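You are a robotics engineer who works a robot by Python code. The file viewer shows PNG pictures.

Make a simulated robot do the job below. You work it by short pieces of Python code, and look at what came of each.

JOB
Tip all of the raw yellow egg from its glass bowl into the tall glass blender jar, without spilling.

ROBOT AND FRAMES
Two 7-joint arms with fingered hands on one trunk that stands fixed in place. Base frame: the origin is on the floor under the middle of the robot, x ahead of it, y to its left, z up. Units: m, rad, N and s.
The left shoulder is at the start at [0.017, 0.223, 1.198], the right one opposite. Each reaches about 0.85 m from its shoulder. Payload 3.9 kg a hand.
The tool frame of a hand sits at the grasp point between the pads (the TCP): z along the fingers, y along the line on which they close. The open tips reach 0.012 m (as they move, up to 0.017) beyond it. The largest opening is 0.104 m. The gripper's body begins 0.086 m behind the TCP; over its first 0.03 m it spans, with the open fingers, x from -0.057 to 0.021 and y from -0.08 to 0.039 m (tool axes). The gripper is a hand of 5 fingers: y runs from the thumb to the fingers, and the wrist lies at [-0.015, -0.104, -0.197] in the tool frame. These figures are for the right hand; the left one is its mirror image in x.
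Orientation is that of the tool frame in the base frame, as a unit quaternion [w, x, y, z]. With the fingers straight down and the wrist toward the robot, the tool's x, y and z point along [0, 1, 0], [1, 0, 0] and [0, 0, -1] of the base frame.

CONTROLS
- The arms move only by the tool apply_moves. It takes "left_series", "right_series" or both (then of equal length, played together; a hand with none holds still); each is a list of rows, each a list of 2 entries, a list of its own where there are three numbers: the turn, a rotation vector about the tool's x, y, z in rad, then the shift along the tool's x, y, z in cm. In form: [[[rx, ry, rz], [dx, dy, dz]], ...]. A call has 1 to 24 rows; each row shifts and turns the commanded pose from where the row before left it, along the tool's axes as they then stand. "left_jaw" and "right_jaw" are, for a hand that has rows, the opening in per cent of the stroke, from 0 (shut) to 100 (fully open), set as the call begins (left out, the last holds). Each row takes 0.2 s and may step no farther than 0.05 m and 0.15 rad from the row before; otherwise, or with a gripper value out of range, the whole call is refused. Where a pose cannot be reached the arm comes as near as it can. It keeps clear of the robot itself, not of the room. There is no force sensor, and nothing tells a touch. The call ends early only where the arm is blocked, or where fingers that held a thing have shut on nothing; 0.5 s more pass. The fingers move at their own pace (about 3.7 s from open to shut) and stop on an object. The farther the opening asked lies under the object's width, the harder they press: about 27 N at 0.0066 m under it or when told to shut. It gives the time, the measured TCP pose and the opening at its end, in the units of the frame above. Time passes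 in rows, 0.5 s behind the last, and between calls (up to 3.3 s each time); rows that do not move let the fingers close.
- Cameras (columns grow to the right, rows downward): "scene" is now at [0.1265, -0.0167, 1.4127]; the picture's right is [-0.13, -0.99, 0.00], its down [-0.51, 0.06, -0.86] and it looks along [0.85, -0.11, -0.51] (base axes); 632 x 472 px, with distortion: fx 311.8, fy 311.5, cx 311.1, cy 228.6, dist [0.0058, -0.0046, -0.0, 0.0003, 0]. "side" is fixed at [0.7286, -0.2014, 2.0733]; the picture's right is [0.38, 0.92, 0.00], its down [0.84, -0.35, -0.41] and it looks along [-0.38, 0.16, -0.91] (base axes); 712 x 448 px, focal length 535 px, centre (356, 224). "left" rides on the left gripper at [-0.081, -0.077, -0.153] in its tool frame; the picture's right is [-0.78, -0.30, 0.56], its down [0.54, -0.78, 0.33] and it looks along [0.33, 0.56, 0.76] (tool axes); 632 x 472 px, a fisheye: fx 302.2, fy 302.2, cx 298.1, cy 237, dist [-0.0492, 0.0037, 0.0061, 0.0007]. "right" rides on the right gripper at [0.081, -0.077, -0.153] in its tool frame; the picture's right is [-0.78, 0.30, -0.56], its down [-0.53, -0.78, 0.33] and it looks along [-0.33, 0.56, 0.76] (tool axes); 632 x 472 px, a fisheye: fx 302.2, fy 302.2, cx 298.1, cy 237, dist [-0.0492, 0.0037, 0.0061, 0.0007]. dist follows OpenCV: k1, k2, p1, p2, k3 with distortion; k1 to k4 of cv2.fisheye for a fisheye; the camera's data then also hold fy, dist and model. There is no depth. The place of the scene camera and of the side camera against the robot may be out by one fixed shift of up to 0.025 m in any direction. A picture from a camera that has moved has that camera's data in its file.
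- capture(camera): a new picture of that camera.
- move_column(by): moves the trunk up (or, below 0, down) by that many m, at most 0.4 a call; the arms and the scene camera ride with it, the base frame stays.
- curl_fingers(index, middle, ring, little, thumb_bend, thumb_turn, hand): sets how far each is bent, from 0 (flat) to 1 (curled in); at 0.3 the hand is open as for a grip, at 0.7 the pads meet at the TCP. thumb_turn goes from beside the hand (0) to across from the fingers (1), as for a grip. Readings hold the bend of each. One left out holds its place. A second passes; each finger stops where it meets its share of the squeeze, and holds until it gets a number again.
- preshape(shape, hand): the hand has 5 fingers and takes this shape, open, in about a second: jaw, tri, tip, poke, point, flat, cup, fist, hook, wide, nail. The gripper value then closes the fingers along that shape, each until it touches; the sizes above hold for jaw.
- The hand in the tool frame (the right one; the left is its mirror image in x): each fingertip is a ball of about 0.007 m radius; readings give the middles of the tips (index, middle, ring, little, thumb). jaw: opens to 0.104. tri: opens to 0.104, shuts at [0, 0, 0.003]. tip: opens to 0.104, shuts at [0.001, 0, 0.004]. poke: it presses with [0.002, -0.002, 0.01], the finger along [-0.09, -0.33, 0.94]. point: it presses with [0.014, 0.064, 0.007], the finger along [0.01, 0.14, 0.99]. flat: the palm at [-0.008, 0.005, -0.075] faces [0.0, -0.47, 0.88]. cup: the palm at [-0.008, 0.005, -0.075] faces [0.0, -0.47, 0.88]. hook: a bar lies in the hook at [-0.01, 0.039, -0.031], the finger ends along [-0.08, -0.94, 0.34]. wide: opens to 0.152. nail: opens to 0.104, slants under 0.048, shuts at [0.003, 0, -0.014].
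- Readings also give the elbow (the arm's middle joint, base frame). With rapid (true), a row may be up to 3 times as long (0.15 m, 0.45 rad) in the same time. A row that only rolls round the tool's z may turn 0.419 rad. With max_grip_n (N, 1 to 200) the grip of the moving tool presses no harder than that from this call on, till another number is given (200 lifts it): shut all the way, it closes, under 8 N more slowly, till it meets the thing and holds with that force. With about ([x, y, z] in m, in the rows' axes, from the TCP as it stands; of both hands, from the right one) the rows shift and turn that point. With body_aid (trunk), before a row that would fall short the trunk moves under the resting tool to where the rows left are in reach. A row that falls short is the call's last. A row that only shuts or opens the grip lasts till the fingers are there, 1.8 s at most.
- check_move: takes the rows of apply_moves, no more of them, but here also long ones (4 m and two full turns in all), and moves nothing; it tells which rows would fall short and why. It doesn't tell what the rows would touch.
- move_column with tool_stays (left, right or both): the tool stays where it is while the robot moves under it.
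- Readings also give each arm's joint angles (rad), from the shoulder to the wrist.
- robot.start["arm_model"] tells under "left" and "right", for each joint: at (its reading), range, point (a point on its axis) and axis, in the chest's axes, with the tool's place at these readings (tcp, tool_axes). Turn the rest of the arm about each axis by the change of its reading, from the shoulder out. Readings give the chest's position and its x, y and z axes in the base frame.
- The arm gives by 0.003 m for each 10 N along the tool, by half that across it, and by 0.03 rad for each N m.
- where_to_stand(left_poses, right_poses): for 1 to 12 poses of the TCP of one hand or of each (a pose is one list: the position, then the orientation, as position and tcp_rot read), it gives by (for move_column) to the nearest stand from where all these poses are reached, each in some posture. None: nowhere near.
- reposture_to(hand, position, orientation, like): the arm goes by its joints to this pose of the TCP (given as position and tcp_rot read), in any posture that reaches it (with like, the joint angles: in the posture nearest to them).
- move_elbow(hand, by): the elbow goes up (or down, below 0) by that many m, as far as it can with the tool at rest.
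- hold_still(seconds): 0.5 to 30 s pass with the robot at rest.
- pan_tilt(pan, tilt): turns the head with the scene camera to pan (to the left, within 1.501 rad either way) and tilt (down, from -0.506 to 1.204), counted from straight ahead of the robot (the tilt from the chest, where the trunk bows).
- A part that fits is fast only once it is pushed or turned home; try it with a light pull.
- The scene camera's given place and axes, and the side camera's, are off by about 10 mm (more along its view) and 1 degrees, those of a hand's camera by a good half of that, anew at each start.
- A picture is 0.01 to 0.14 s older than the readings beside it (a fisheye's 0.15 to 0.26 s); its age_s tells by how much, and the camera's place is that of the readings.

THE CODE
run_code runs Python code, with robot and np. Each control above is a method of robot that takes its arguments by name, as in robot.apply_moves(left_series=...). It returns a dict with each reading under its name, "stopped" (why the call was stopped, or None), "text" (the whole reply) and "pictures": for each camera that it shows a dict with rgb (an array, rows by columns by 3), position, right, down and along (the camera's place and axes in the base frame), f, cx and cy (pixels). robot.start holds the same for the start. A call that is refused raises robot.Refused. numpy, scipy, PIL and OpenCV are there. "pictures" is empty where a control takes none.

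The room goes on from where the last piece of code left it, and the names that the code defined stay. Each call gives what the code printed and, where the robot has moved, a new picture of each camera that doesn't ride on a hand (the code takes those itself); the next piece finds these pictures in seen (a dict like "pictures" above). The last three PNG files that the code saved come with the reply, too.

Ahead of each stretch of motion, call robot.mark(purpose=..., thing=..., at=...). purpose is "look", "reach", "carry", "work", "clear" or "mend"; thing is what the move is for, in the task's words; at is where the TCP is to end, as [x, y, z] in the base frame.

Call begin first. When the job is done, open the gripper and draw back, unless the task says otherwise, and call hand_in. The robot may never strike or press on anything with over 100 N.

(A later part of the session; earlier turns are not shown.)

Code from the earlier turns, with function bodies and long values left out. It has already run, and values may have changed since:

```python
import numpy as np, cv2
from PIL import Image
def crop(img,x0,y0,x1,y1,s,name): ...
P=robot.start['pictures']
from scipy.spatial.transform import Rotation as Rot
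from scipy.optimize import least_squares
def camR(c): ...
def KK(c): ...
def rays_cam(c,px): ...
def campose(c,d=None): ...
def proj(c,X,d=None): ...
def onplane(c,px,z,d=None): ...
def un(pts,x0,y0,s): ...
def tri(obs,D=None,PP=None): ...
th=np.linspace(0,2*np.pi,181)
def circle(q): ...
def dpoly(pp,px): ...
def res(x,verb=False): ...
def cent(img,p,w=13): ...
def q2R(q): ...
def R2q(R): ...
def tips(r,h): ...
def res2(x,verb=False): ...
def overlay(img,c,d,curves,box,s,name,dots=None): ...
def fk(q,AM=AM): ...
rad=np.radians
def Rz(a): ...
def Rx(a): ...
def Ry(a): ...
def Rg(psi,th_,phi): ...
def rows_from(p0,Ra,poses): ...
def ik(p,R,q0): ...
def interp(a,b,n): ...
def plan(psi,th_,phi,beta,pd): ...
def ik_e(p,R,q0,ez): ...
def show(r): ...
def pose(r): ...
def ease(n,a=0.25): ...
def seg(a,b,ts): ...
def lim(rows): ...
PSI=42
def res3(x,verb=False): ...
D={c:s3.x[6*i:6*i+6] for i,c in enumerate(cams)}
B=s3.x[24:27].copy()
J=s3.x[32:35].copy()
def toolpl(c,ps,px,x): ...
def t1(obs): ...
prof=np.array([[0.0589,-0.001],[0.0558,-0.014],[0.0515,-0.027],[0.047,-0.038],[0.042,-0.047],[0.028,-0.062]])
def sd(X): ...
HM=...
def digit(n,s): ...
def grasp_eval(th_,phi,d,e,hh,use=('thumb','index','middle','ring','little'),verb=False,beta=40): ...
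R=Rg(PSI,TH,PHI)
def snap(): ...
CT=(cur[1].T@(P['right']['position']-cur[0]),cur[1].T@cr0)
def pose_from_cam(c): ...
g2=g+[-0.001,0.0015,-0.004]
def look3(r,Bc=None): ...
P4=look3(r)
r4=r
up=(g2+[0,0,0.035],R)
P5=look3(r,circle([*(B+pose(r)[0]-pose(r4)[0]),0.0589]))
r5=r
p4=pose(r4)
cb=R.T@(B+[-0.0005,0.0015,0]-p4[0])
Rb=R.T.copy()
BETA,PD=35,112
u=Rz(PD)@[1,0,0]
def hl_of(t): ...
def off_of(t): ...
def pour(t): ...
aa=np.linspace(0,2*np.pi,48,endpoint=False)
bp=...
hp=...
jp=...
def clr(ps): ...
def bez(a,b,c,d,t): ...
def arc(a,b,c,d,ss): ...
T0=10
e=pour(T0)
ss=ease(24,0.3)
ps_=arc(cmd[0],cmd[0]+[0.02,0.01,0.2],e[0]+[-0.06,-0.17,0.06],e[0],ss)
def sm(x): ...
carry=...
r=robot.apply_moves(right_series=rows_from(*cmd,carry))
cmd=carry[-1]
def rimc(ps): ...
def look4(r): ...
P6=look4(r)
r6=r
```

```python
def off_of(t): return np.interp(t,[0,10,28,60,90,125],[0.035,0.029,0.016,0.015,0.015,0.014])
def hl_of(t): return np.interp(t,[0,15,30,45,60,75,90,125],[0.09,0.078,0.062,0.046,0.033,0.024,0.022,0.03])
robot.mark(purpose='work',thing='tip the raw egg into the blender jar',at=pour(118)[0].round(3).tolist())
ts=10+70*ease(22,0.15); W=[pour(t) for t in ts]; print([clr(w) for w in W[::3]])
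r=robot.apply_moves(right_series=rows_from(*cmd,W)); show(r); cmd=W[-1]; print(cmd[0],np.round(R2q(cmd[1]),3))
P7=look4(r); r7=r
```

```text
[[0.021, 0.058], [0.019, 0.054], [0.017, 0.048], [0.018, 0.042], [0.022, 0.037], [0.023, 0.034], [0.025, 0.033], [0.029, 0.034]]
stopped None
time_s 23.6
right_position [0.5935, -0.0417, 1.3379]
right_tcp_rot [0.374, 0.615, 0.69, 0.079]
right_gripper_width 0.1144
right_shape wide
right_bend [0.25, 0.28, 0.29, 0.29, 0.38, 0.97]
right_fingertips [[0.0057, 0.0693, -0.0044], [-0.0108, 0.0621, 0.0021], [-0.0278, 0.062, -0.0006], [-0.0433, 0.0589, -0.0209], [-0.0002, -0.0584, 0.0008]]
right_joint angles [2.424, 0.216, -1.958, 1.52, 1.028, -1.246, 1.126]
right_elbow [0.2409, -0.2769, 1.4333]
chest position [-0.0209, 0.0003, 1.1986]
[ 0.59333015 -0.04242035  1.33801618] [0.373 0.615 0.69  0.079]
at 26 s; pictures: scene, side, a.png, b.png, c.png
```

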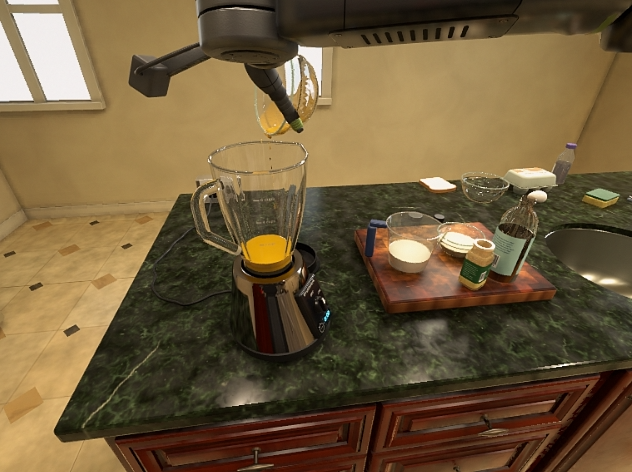

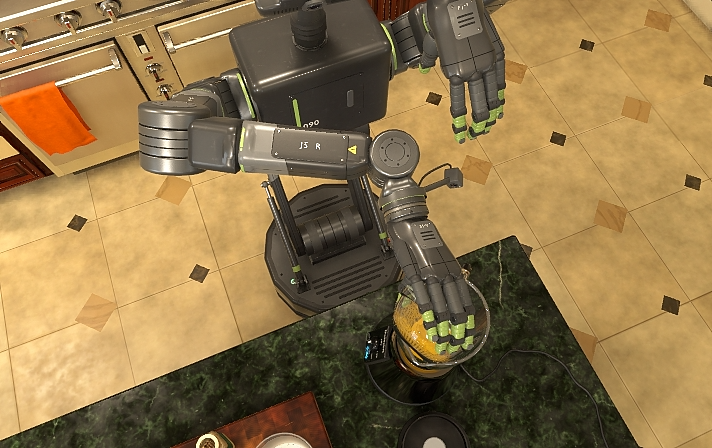

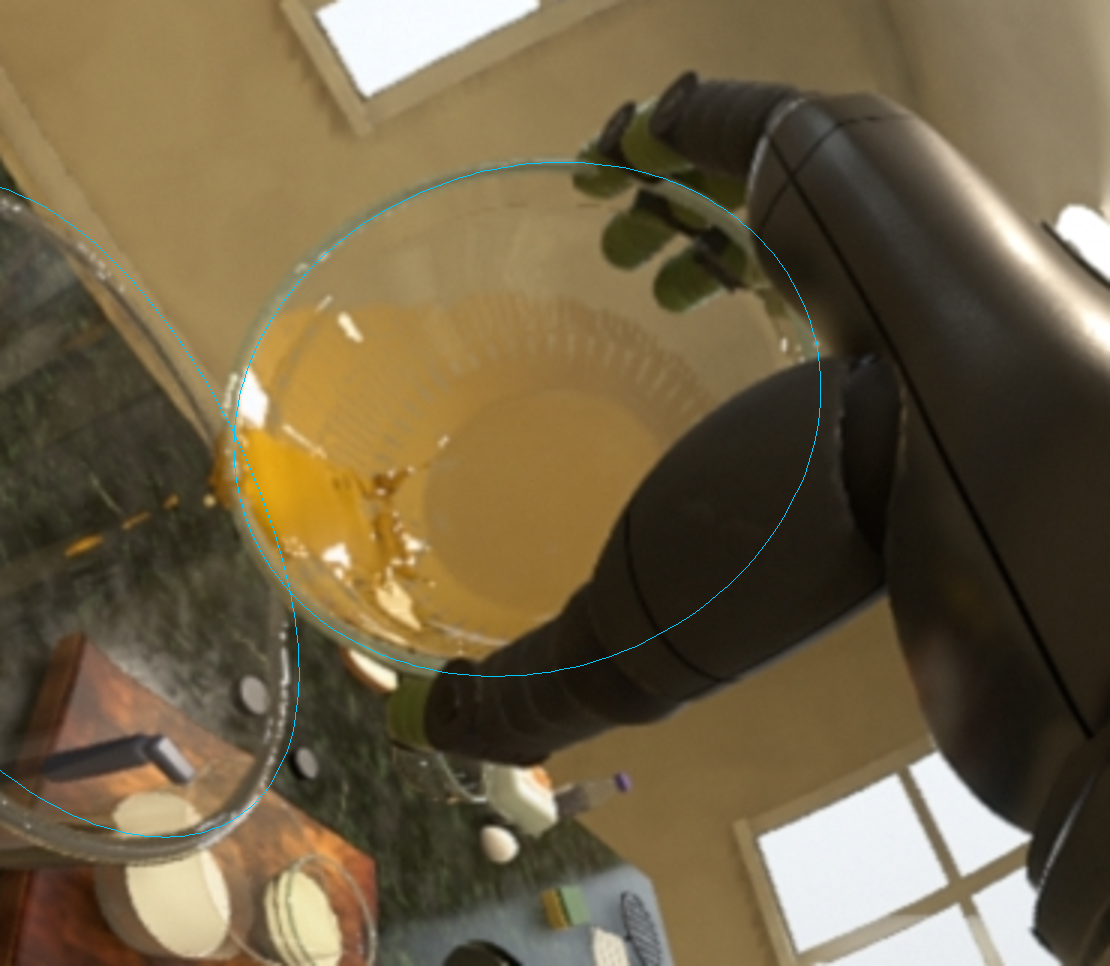

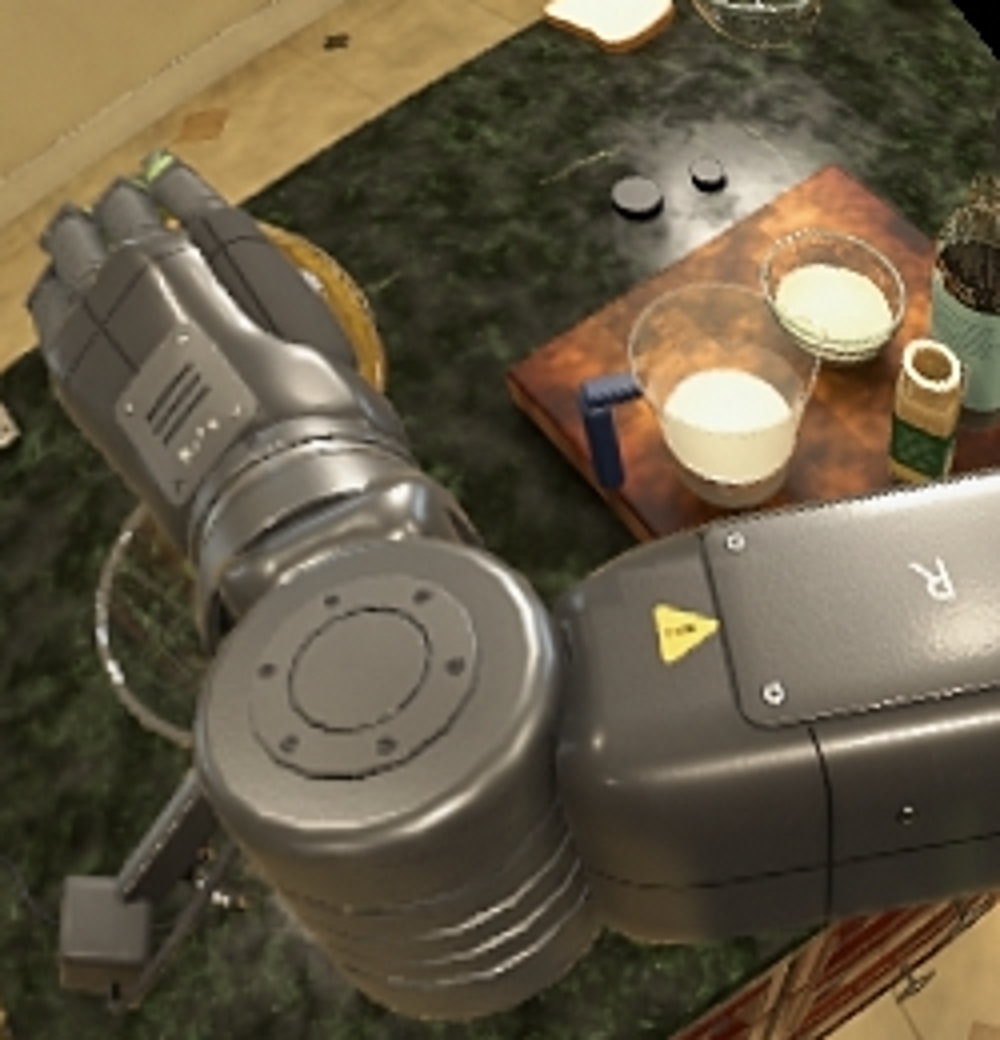

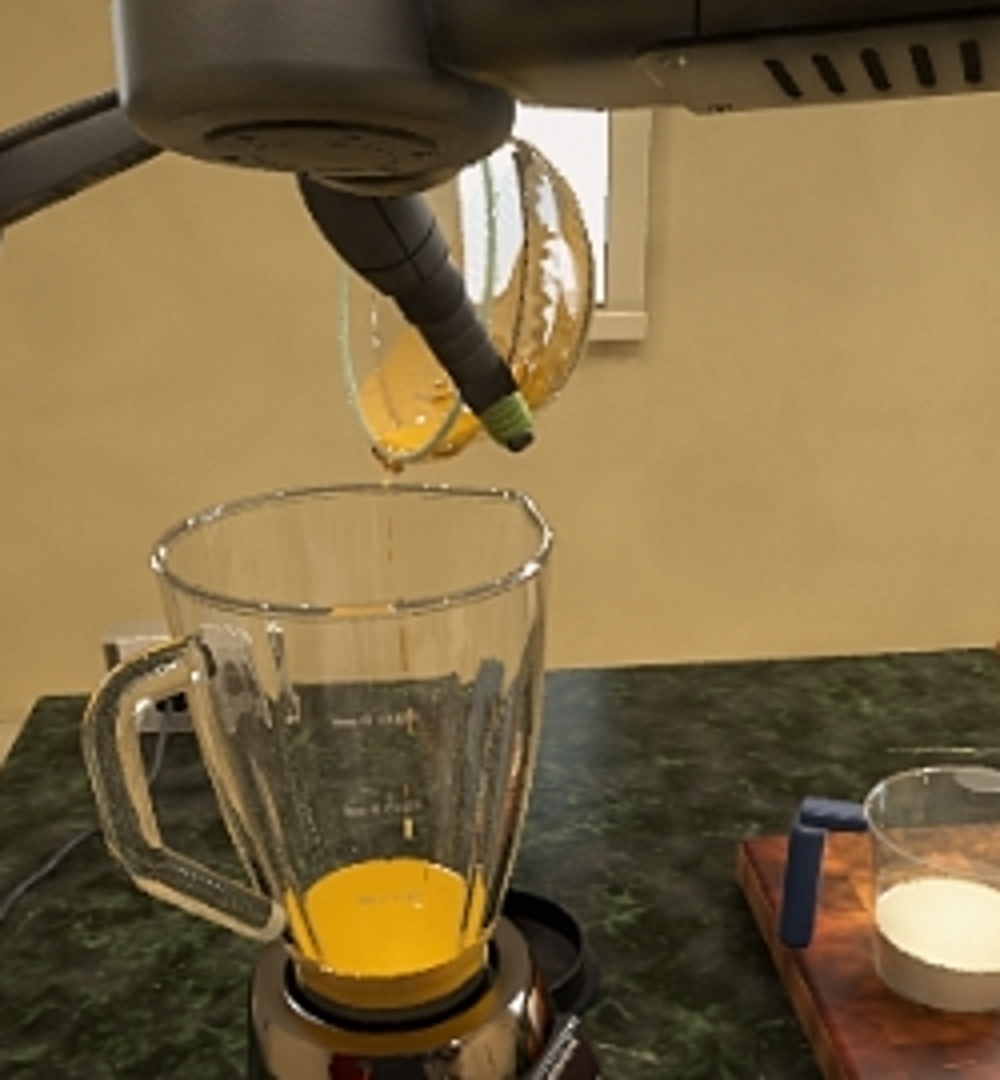

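```python
ts=80+38*ease(10,0.3); W=[pour(t) for t in ts]; print([clr(w) for w in W[::3]])
ck=robot.check_move(right_series=rows_from(*cmd,W))['text']; print(ck)
if ck.startswith('every'):
    r=robot.apply_moves(right_series=rows_from(*cmd,W)); show(r); cmd=W[-1]; print(cmd[0],np.round(R2q(cmd[1]),3))
    r=robot.hold_still(seconds=3)
    P8=look4(r); r8=r
```

```text
[[0.03, 0.034], [0.04, 0.039], [0.048, 0.047], [0.05, 0.05]]
every row is in reach
right fingertips at the last pose, as now bent (base frame): [[0.621, 0.04, 1.379], [0.618, 0.023, 1.389], [0.612, 0.016, 1.404], [0.593, 0.02, 1.42], [0.54, -0.04, 1.32]]
stopped None
time_s 29.8
right_position [0.5798, -0.0037, 1.3503]
right_tcp_rot [0.622, 0.458, 0.632, -0.063]
right_gripper_width 0.1143
right_shape wide
right_bend [0.25, 0.29, 0.29, 0.29, 0.38, 0.97]
right_fingertips [[0.0057, 0.0693, -0.0044], [-0.0121, 0.0618, 0.0035], [-0.0278, 0.062, -0.0006], [-0.0433, 0.0589, -0.0209], [-0.0002, -0.0584, 0.0008]]
right_joint angles [2.433, 0.019, -2.058, 1.59, 0.709, -1.422, 0.902]
right_elbow [0.2436, -0.2102, 1.4345]
chest position [-0.0217, -0.0003, 1.1973]
[ 0.57839601 -0.00545706  1.34945163] [ 0.623  0.46   0.631 -0.059]
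at 34 s; pictures: scene, side, a.png, b.png, c.png
```

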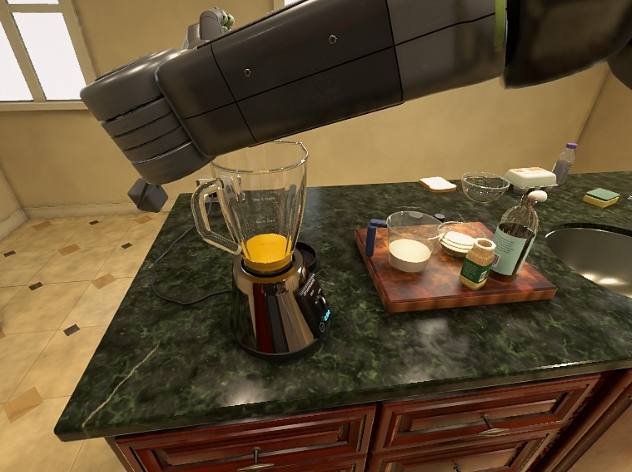

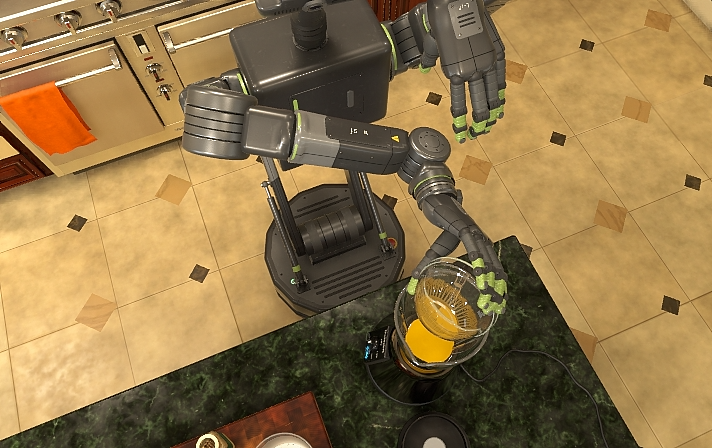

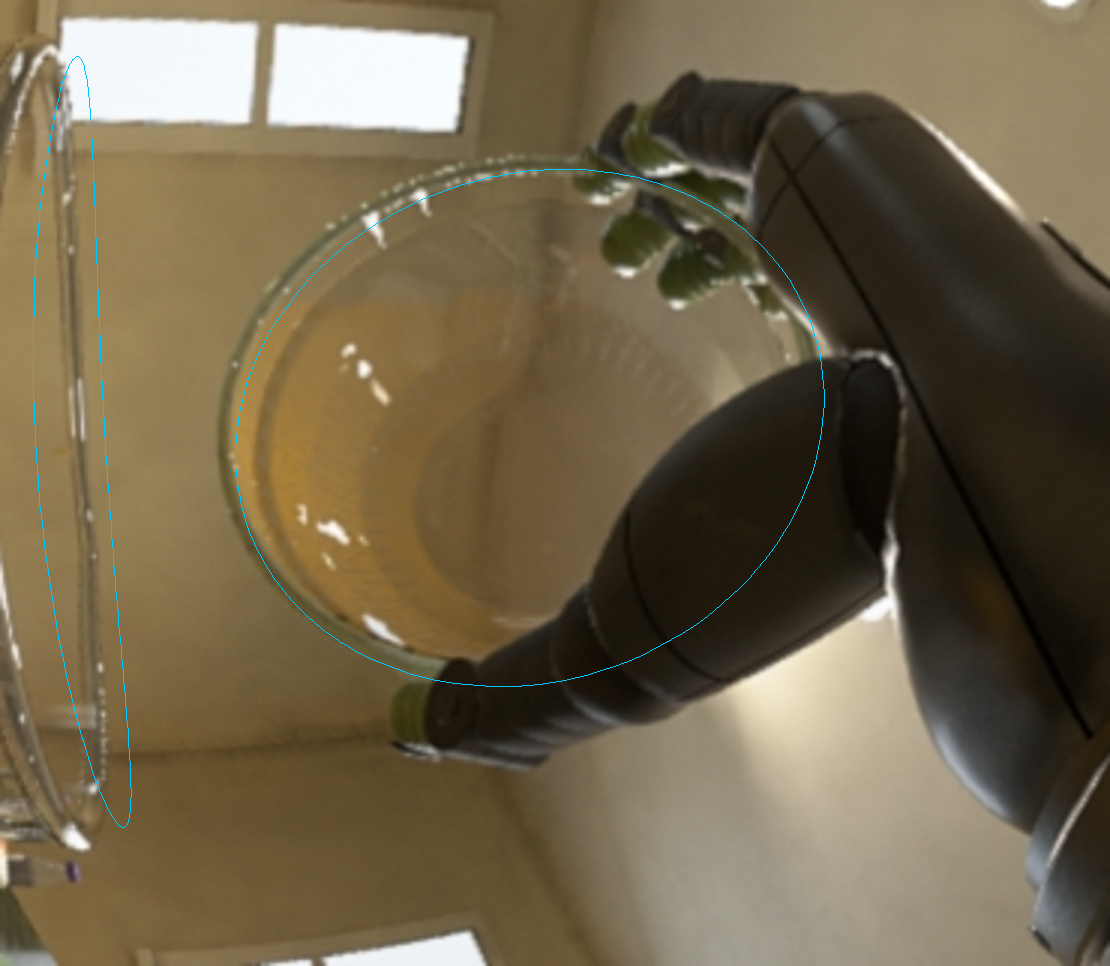

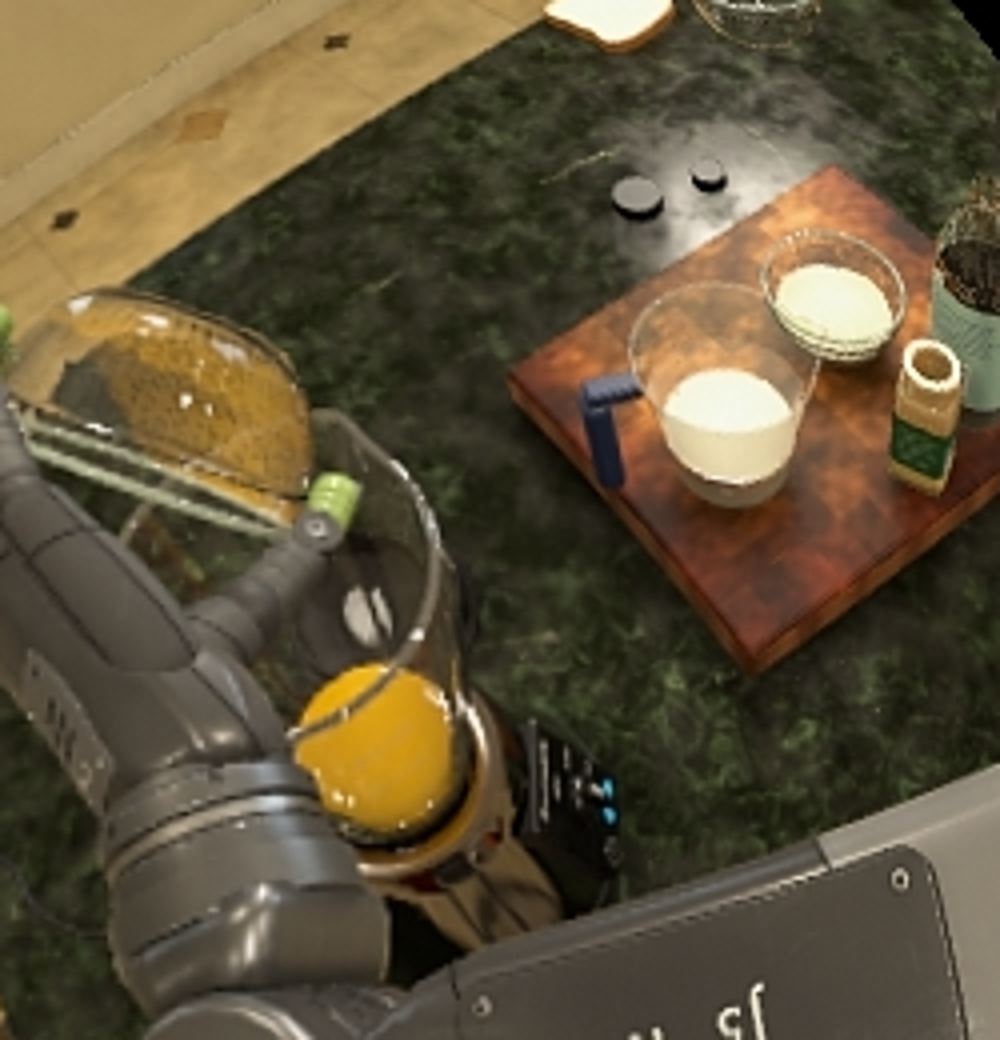

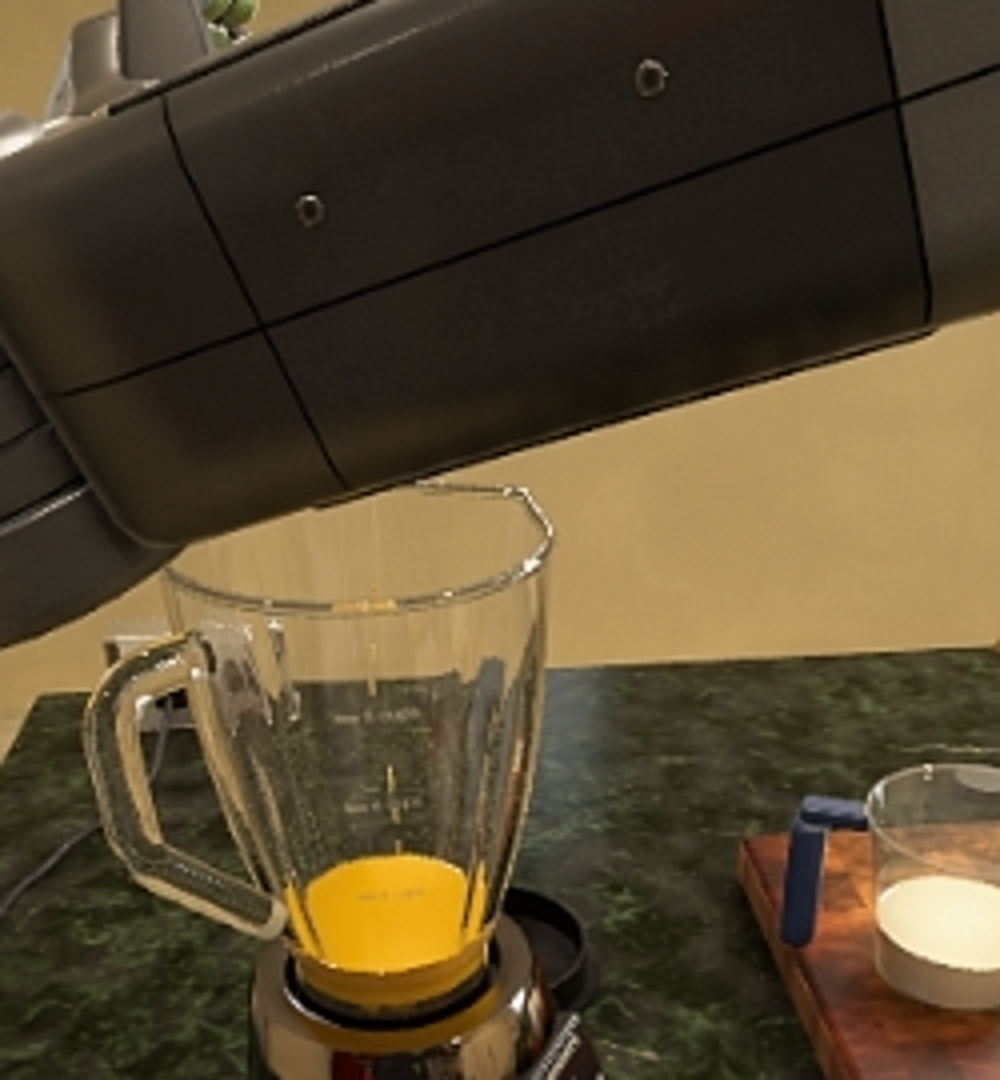

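```python
ca=robot.capture(camera='right')['pictures']['right']
r=robot.hold_still(seconds=3); show(r)
P9=snap()
def cr(img,b=(170,170,420,410),s=2): return np.array(Image.fromarray(img[b[1]:b[3],b[0]:b[2]]).resize(((b[2]-b[0])*s,(b[3]-b[1])*s),Image.BICUBIC))
Image.fromarray(np.vstack([np.hstack([cr(P7['right']['rgb']),cr(P8['right']['rgb'])]),np.hstack([cr(ca['rgb']),cr(P9['right']['rgb'])])])).save('a.png')
crop(P9['scene']['rgb'],190,120,340,290,5,'c.png')
```

```text
stopped None
time_s 37.3
right_position [0.5776, -0.0056, 1.3501]
right_tcp_rot [0.624, 0.458, 0.63, -0.061]
right_gripper_width 0.1144
right_shape wide
right_bend [0.25, 0.29, 0.3, 0.29, 0.38, 0.97]
right_fingertips [[0.0057, 0.0693, -0.0044], [-0.0108, 0.0624, 0.0033], [-0.0279, 0.0604, -0.0008], [-0.0433, 0.0589, -0.0209], [-0.0002, -0.0584, 0.0008]]
right_joint angles [2.433, 0.019, -2.059, 1.592, 0.702, -1.426, 0.906]
right_elbow [0.2436, -0.2102, 1.4345]
chest position [-0.0217, -0.0004, 1.1973]
at 38 s; pictures: scene, side, a.png, c.png
```

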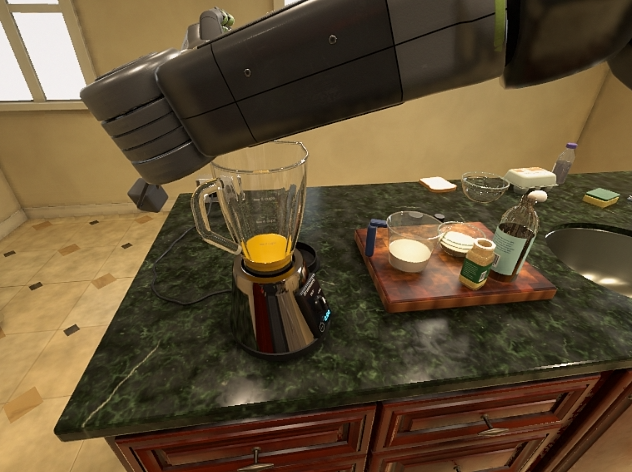

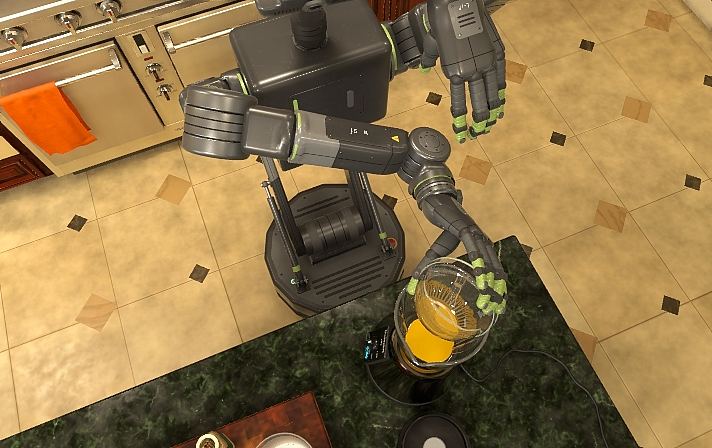

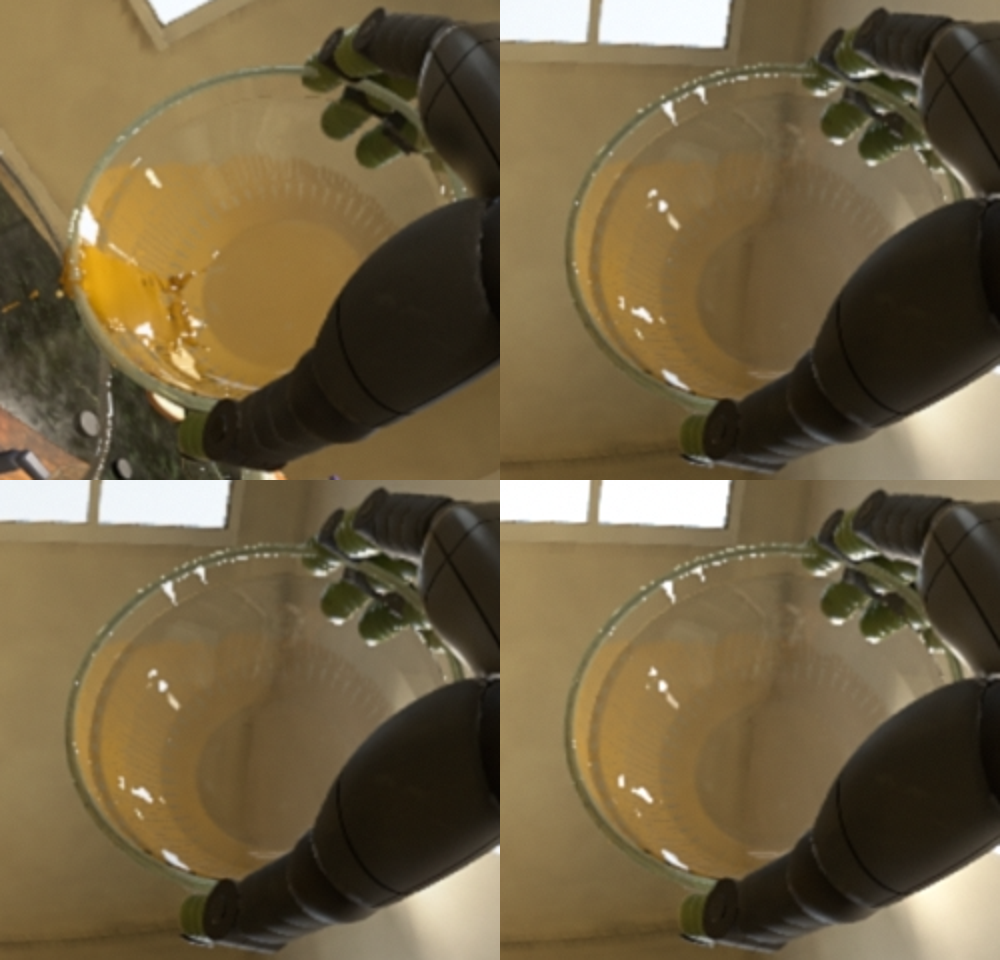

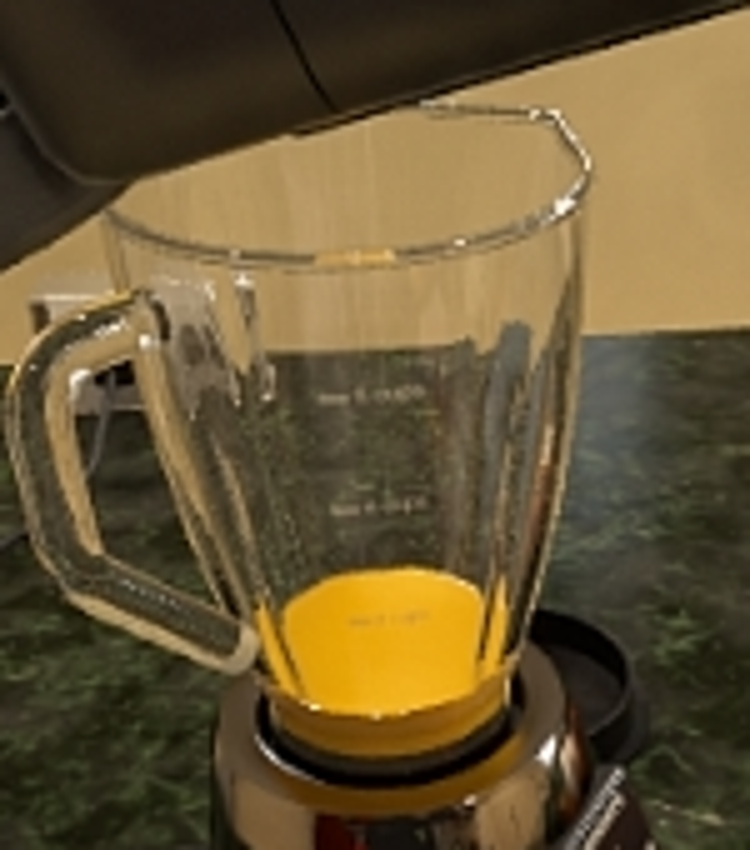

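```python
r=robot.hold_still(seconds=3)
cb_=robot.capture(camera='right')['pictures']['right']
robot.mark(purpose='work',thing='right the emptied glass bowl over the jar',at=pour(15)[0].round(3).tolist())
ts=118-103*ease(17,0.2); W=[pour(t) for t in ts]; W=[(p+[0,0,0.005*sm((118-t)/50)],Rr) for (p,Rr),t in zip(W,ts)]
rows=rows_from(*cmd,W); print(lim(rows))
r=robot.apply_moves(right_series=rows); show(r); cmd=W[-1]; print(cmd[0],np.round(R2q(cmd[1]),3))
P10=look4(r); r10=r
Image.fromarray(np.vstack([np.hstack([cr(P9['right']['rgb']),cr(cb_['rgb'])]),np.hstack([cr(P6['right']['rgb']),cr(P10['right']['rgb'])])])).save('b.png')
```

```text
(np.float64(0.12342372887878014), np.float64(0.7843193185965328))
stopped None
time_s 46.1
right_position [0.609, -0.0821, 1.3413]
right_tcp_rot [-0.128, 0.721, 0.618, 0.285]
right_gripper_width 0.1139
right_shape wide
right_bend [0.25, 0.29, 0.29, 0.29, 0.38, 0.98]
right_fingertips [[0.0071, 0.0691, -0.0041], [-0.0108, 0.0617, 0.0032], [-0.028, 0.0618, -0.0001], [-0.0433, 0.0589, -0.0209], [-0.0008, -0.0592, 0.0007]]
right_joint angles [2.11, 0.548, -1.492, 1.328, 1.473, -1.108, 1.258]
right_elbow [0.2646, -0.3756, 1.3437]
chest position [-0.0213, -0.0, 1.1988]
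[ 0.60917537 -0.08163866  1.34068294] [-0.131  0.721  0.618  0.286]
at 47 s; pictures: scene, side, a.png, c.png, b.png
```

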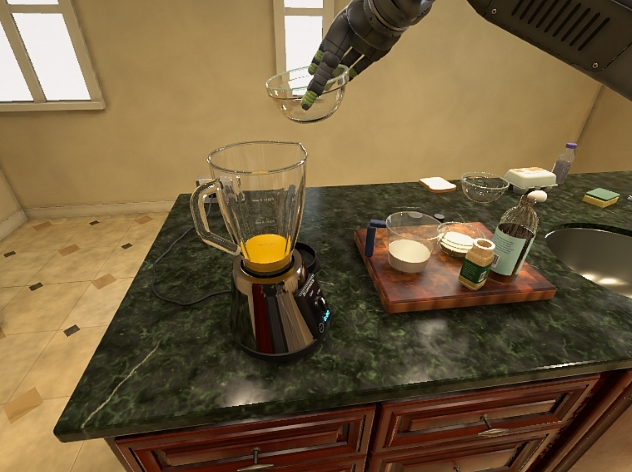

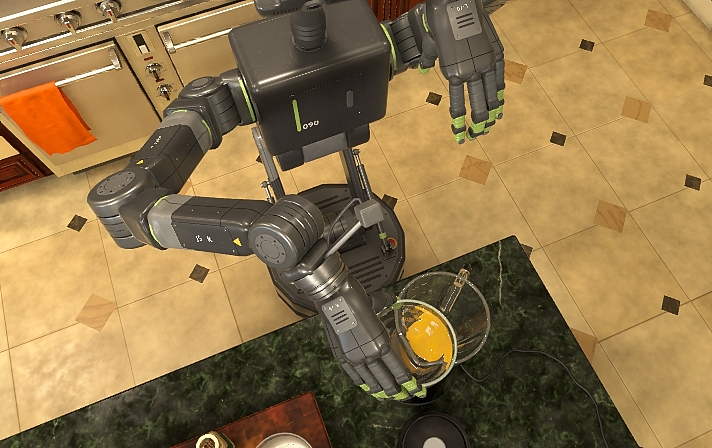

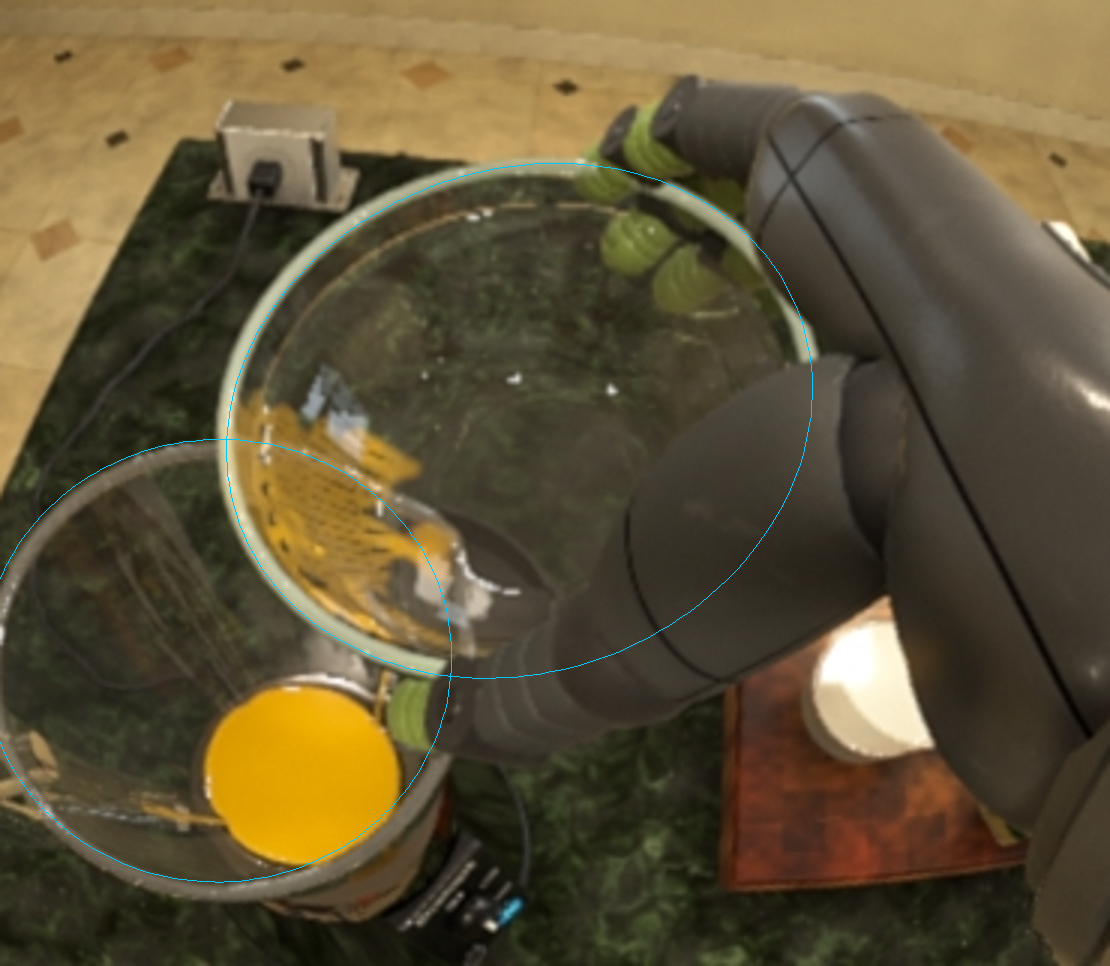

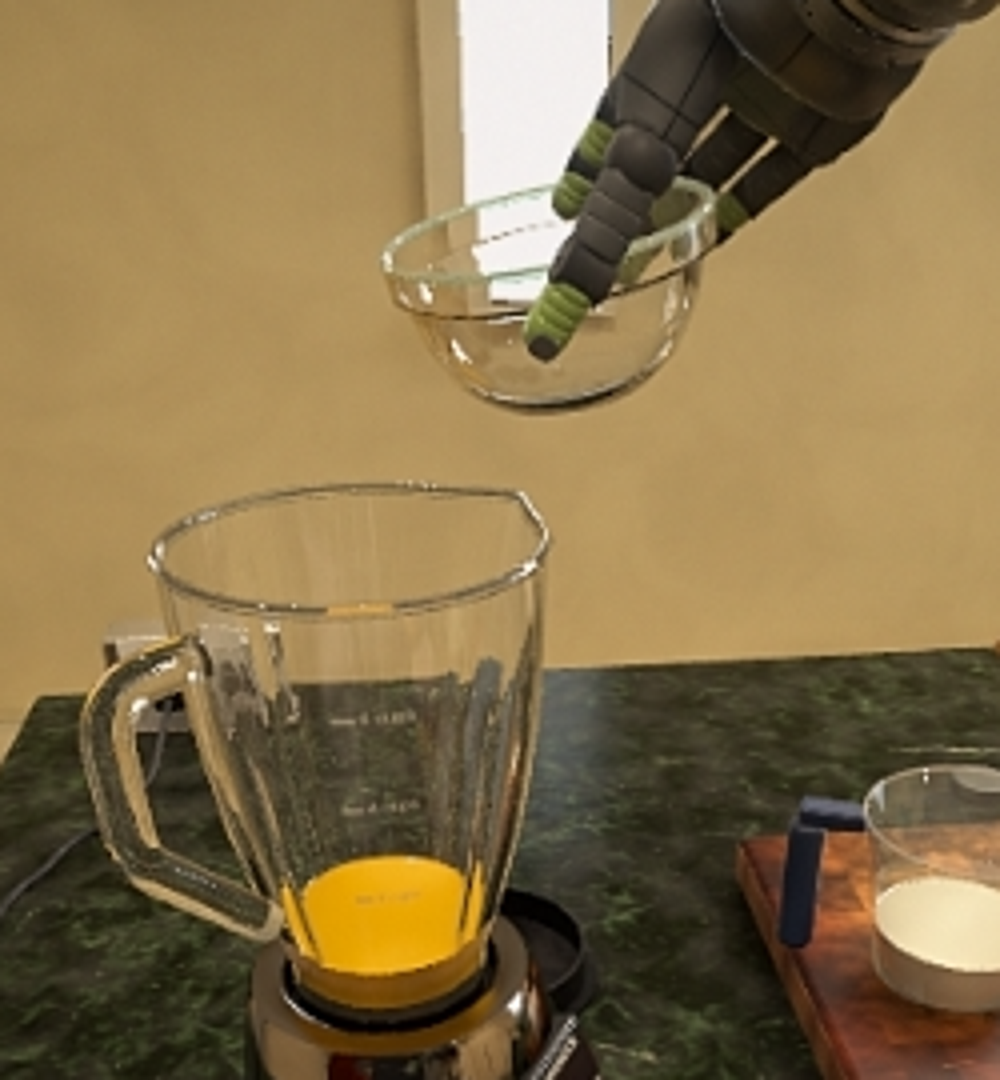

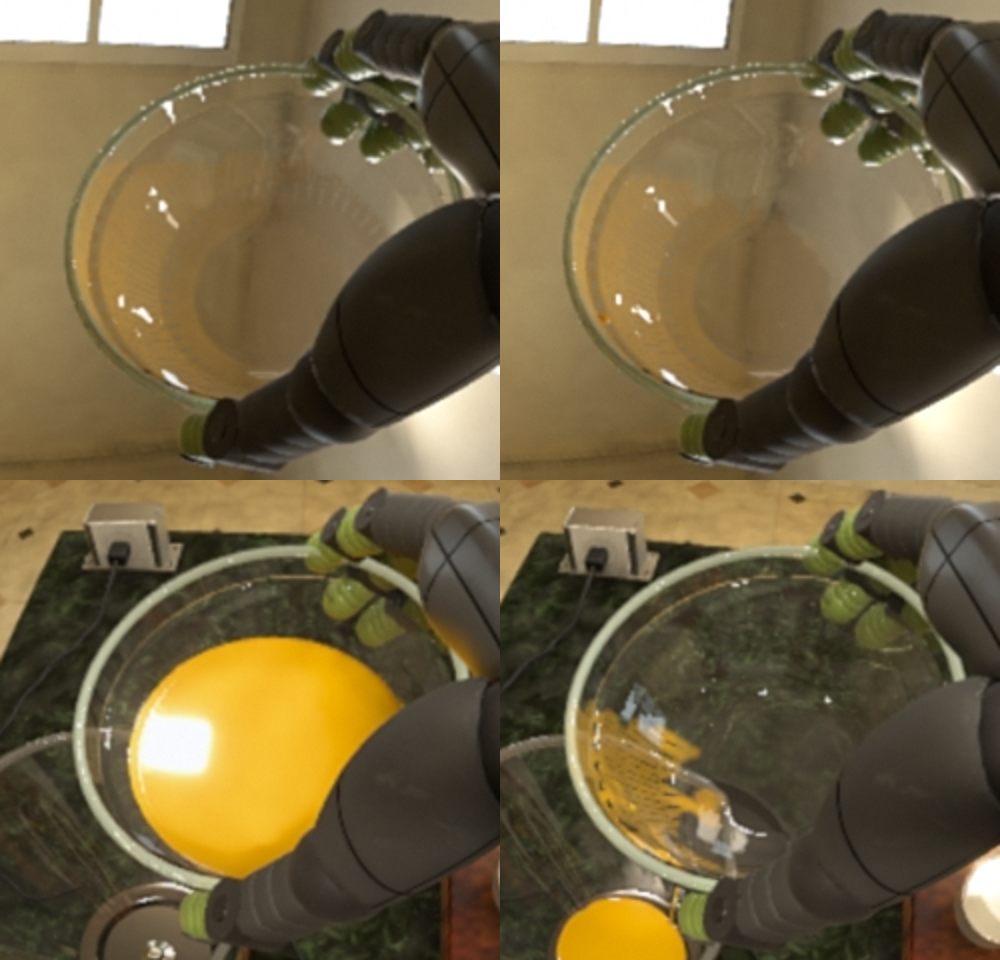

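```python
from scipy.ndimage import map_coordinates, gaussian_filter1d
def toolcam(c):
    d=dict(c); d['position']=CT[0]; d['right'],d['down'],d['along']=CT[1].T; return d
TC=toolcam(P['right'])
def rim_tool(x): return cb+(x[:3]+circle([0,0,0,0.0589])@Rot.from_rotvec([x[3],x[4],0]).as_matrix().T)@Rb.T
def ridge(img,pp,w,keep):
    gimg=img[...,2].astype(float)*0.7+img[...,1]*0.3; out=[]
    for i in range(1,len(pp)-1,2):
        if not keep(pp[i]): continue
        t=pp[i+1]-pp[i-1]; n=np.array([-t[1],t[0]])/np.linalg.norm(t); ss=np.arange(-w,w,0.1); X=pp[i]+ss[:,None]*n
        v=gaussian_filter1d(map_coordinates(np.minimum(gimg,150),[X[:,1],X[:,0]],order=1),w*2.2); k=v.argmax()
        if 10<k<len(ss)-10: out.append(X[k])
    return np.array(out)
Pn=snap(); rn=r10
for nm,PP,rr in [('on counter',P4,r4),('lifted',P5,r5),('over jar',P6,r6),('now',Pn,r10)]:
    x=np.zeros(5)
    for it in range(3):
        px=ridge(PP['right']['rgb'],proj(TC,rim_tool(x),D['right']),9,lambda p:(p[0]<268) or (p[0]<315 and p[1]<260) or (355<p[0]<376 and p[1]<250) or (p[0]>392 and 250<p[1]<268))
        o=least_squares(lambda x:dpoly(proj(TC,rim_tool(x),D['right']),px),x,x_scale=0.01,loss='soft_l1',f_scale=0.4); x=o.x
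    print(nm,(x[:3]*1000).round(1),np.degrees(x[3:]).round(1),len(px),np.median(abs(o.fun)).round(2))
    if nm=='on counter': xa=x.copy()
xb=x.copy()
overlay(Pn['scene']['rgb'],Pn['scene'],D['scene'],[cmd[0]+rim_tool(xb-xa)@cmd[1].T],(250,45,370,135),8,'a.png')
overlay(Pn['side']['rgb'],Pn['side'],D['side'],[cmd[0]+rim_tool(xb-xa)@cmd[1].T],(355,280,475,400),7,'b.png')
```

```text
on counter [ 0.2 -1.  -2.4] [-0.1 -0.1] 51 0.1
lifted [ 0.7 -0.9 -2.6] [-0.6  0.5] 51 0.09
over jar [ 0.1 -0.7 -2.4] [-0.1  0.1] 51 0.1
now [ 0.2  0.3 -1.5] [ 2.4 -2.4] 50 0.13
at 47 s; pictures: a.png, b.png
```

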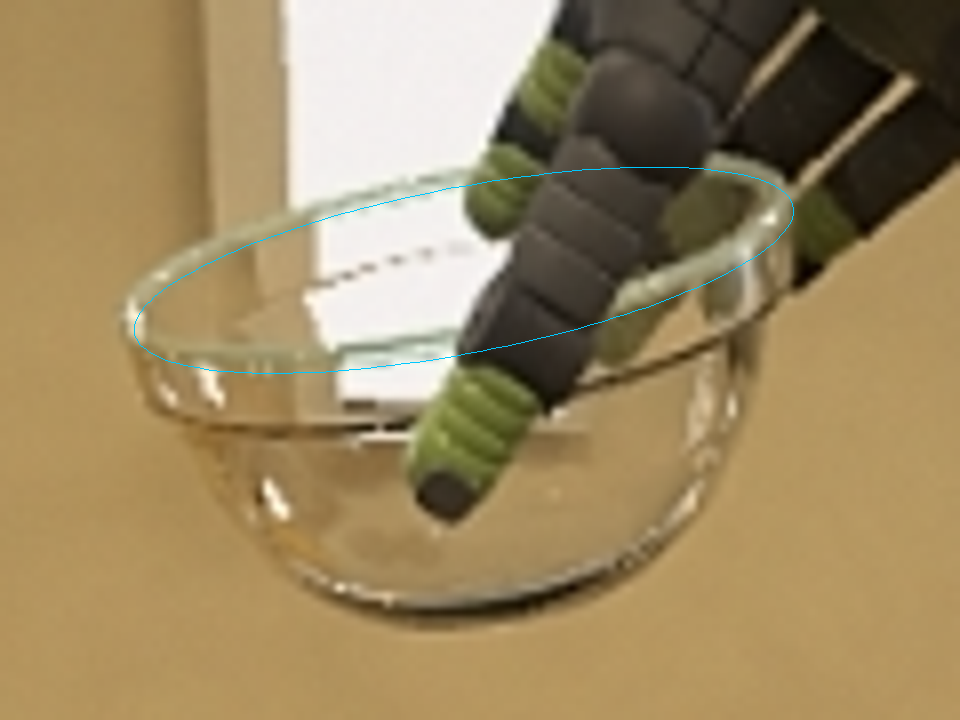

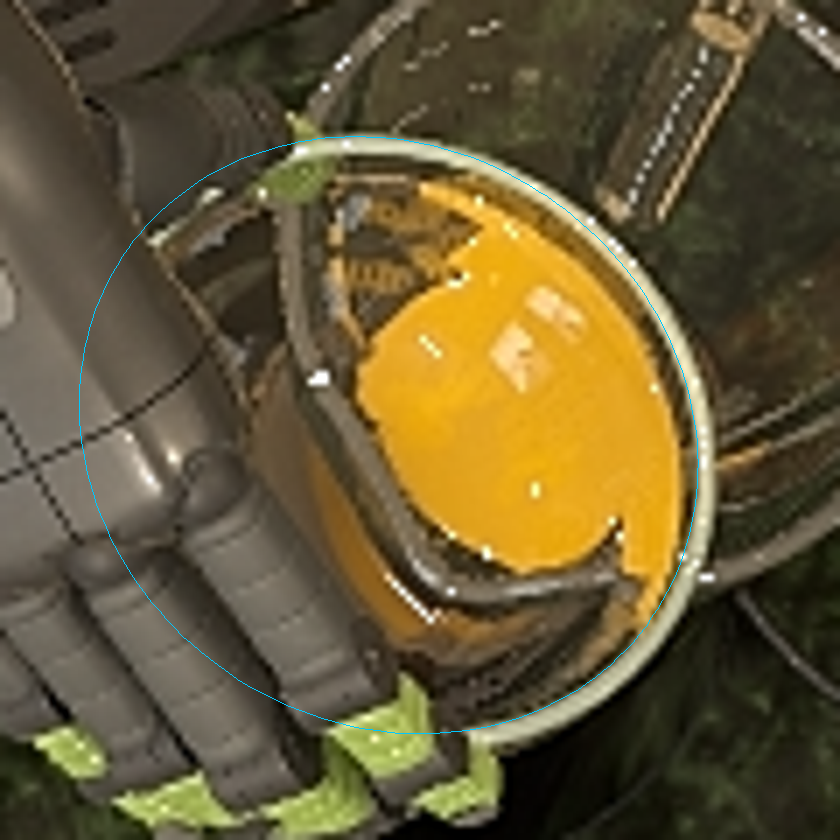

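```python
dx=xb-xa; Rd=Rot.from_rotvec([dx[3],dx[4],0]).as_matrix()
Rf=Rd.T@R; pf=g2+R@cb-Rf@(cb+Rb@dx[:3])+[0.001,-0.001,0.0005]
n=24; t=(np.arange(n)+.5)/n; v=np.sin(np.minimum(1,t/0.2)*np.pi/2)*(0.04+0.96*sm((1-t)/0.5)); ss=np.cumsum(v)/v.sum()
ps_=arc(cmd[0],cmd[0]+[-0.06,-0.17,0.05],pf+[0.0,0.0,0.22],pf,ss)
back=[(p,Rot.from_rotvec(np.cross([0,0,1],u)*rad(15*(1-sm(s_/0.4)))).as_matrix()@Rz((PD-BETA-PSI)*(1-min(1,s_/0.92)))@Rot.from_rotvec(-np.r_[dx[3:],0]*sm(s_/0.5)).as_matrix()@R) for p,s_ in zip(ps_,ss)]
rows=rows_from(*cmd,back); print(lim(rows),[clr(w) for w in back[:8]],[round(float(p[2]-pf[2]),4) for p in ps_[-6:]])
ck=robot.check_move(right_series=rows)['text']; print(ck)
if ck.startswith('every'):
    robot.mark(purpose='carry',thing='emptied glass bowl',at=pf.round(3).tolist())
    r=robot.apply_moves(right_series=rows); show(r); cmd=back[-1]; print(cmd[0],np.round(R2q(cmd[1]),3))
    P11=look3(r); r11=r
```

```text
(np.float64(0.06409264430795804), np.float64(3.3404887566666237)) [[0.027, 0.063], [0.032, 0.069], [0.045, 0.08], [0.062, 0.096], [0.078, 0.115], [0.094, 0.132], [0.108, 0.148], [0.121, 0.165]] [0.0286, 0.0171, 0.0091, 0.0042, 0.0015, 0.0]
every row is in reach
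right fingertips at the last pose, as now bent (base frame): [[0.503, -0.369, 0.967], [0.492, -0.369, 0.949], [0.482, -0.379, 0.941], [0.462, -0.393, 0.945], [0.417, -0.275, 0.956]]
stopped None
time_s 53.5
right_position [0.4556, -0.3183, 0.9585]
right_tcp_rot [-0.126, 0.862, 0.336, 0.357]
right_gripper_width 0.1147
right_shape wide
right_bend [0.25, 0.29, 0.3, 0.29, 0.38, 0.97]
right_fingertips [[0.0071, 0.0691, -0.0041], [-0.0108, 0.0617, 0.0032], [-0.0284, 0.0602, -0.0016], [-0.0433, 0.0589, -0.0209], [-0.0003, -0.0597, 0.0008]]
right_joint angles [1.553, 1.44, -1.96, 2.274, 0.209, -0.909, 2.532]
right_elbow [0.0762, -0.5453, 1.1885]
chest position [-0.0226, -0.0015, 1.1985]
[ 0.45633032 -0.31721379  0.95709334] [-0.127  0.862  0.336  0.357]
at 54 s; pictures: scene, side, a.png, b.png, c.png
```

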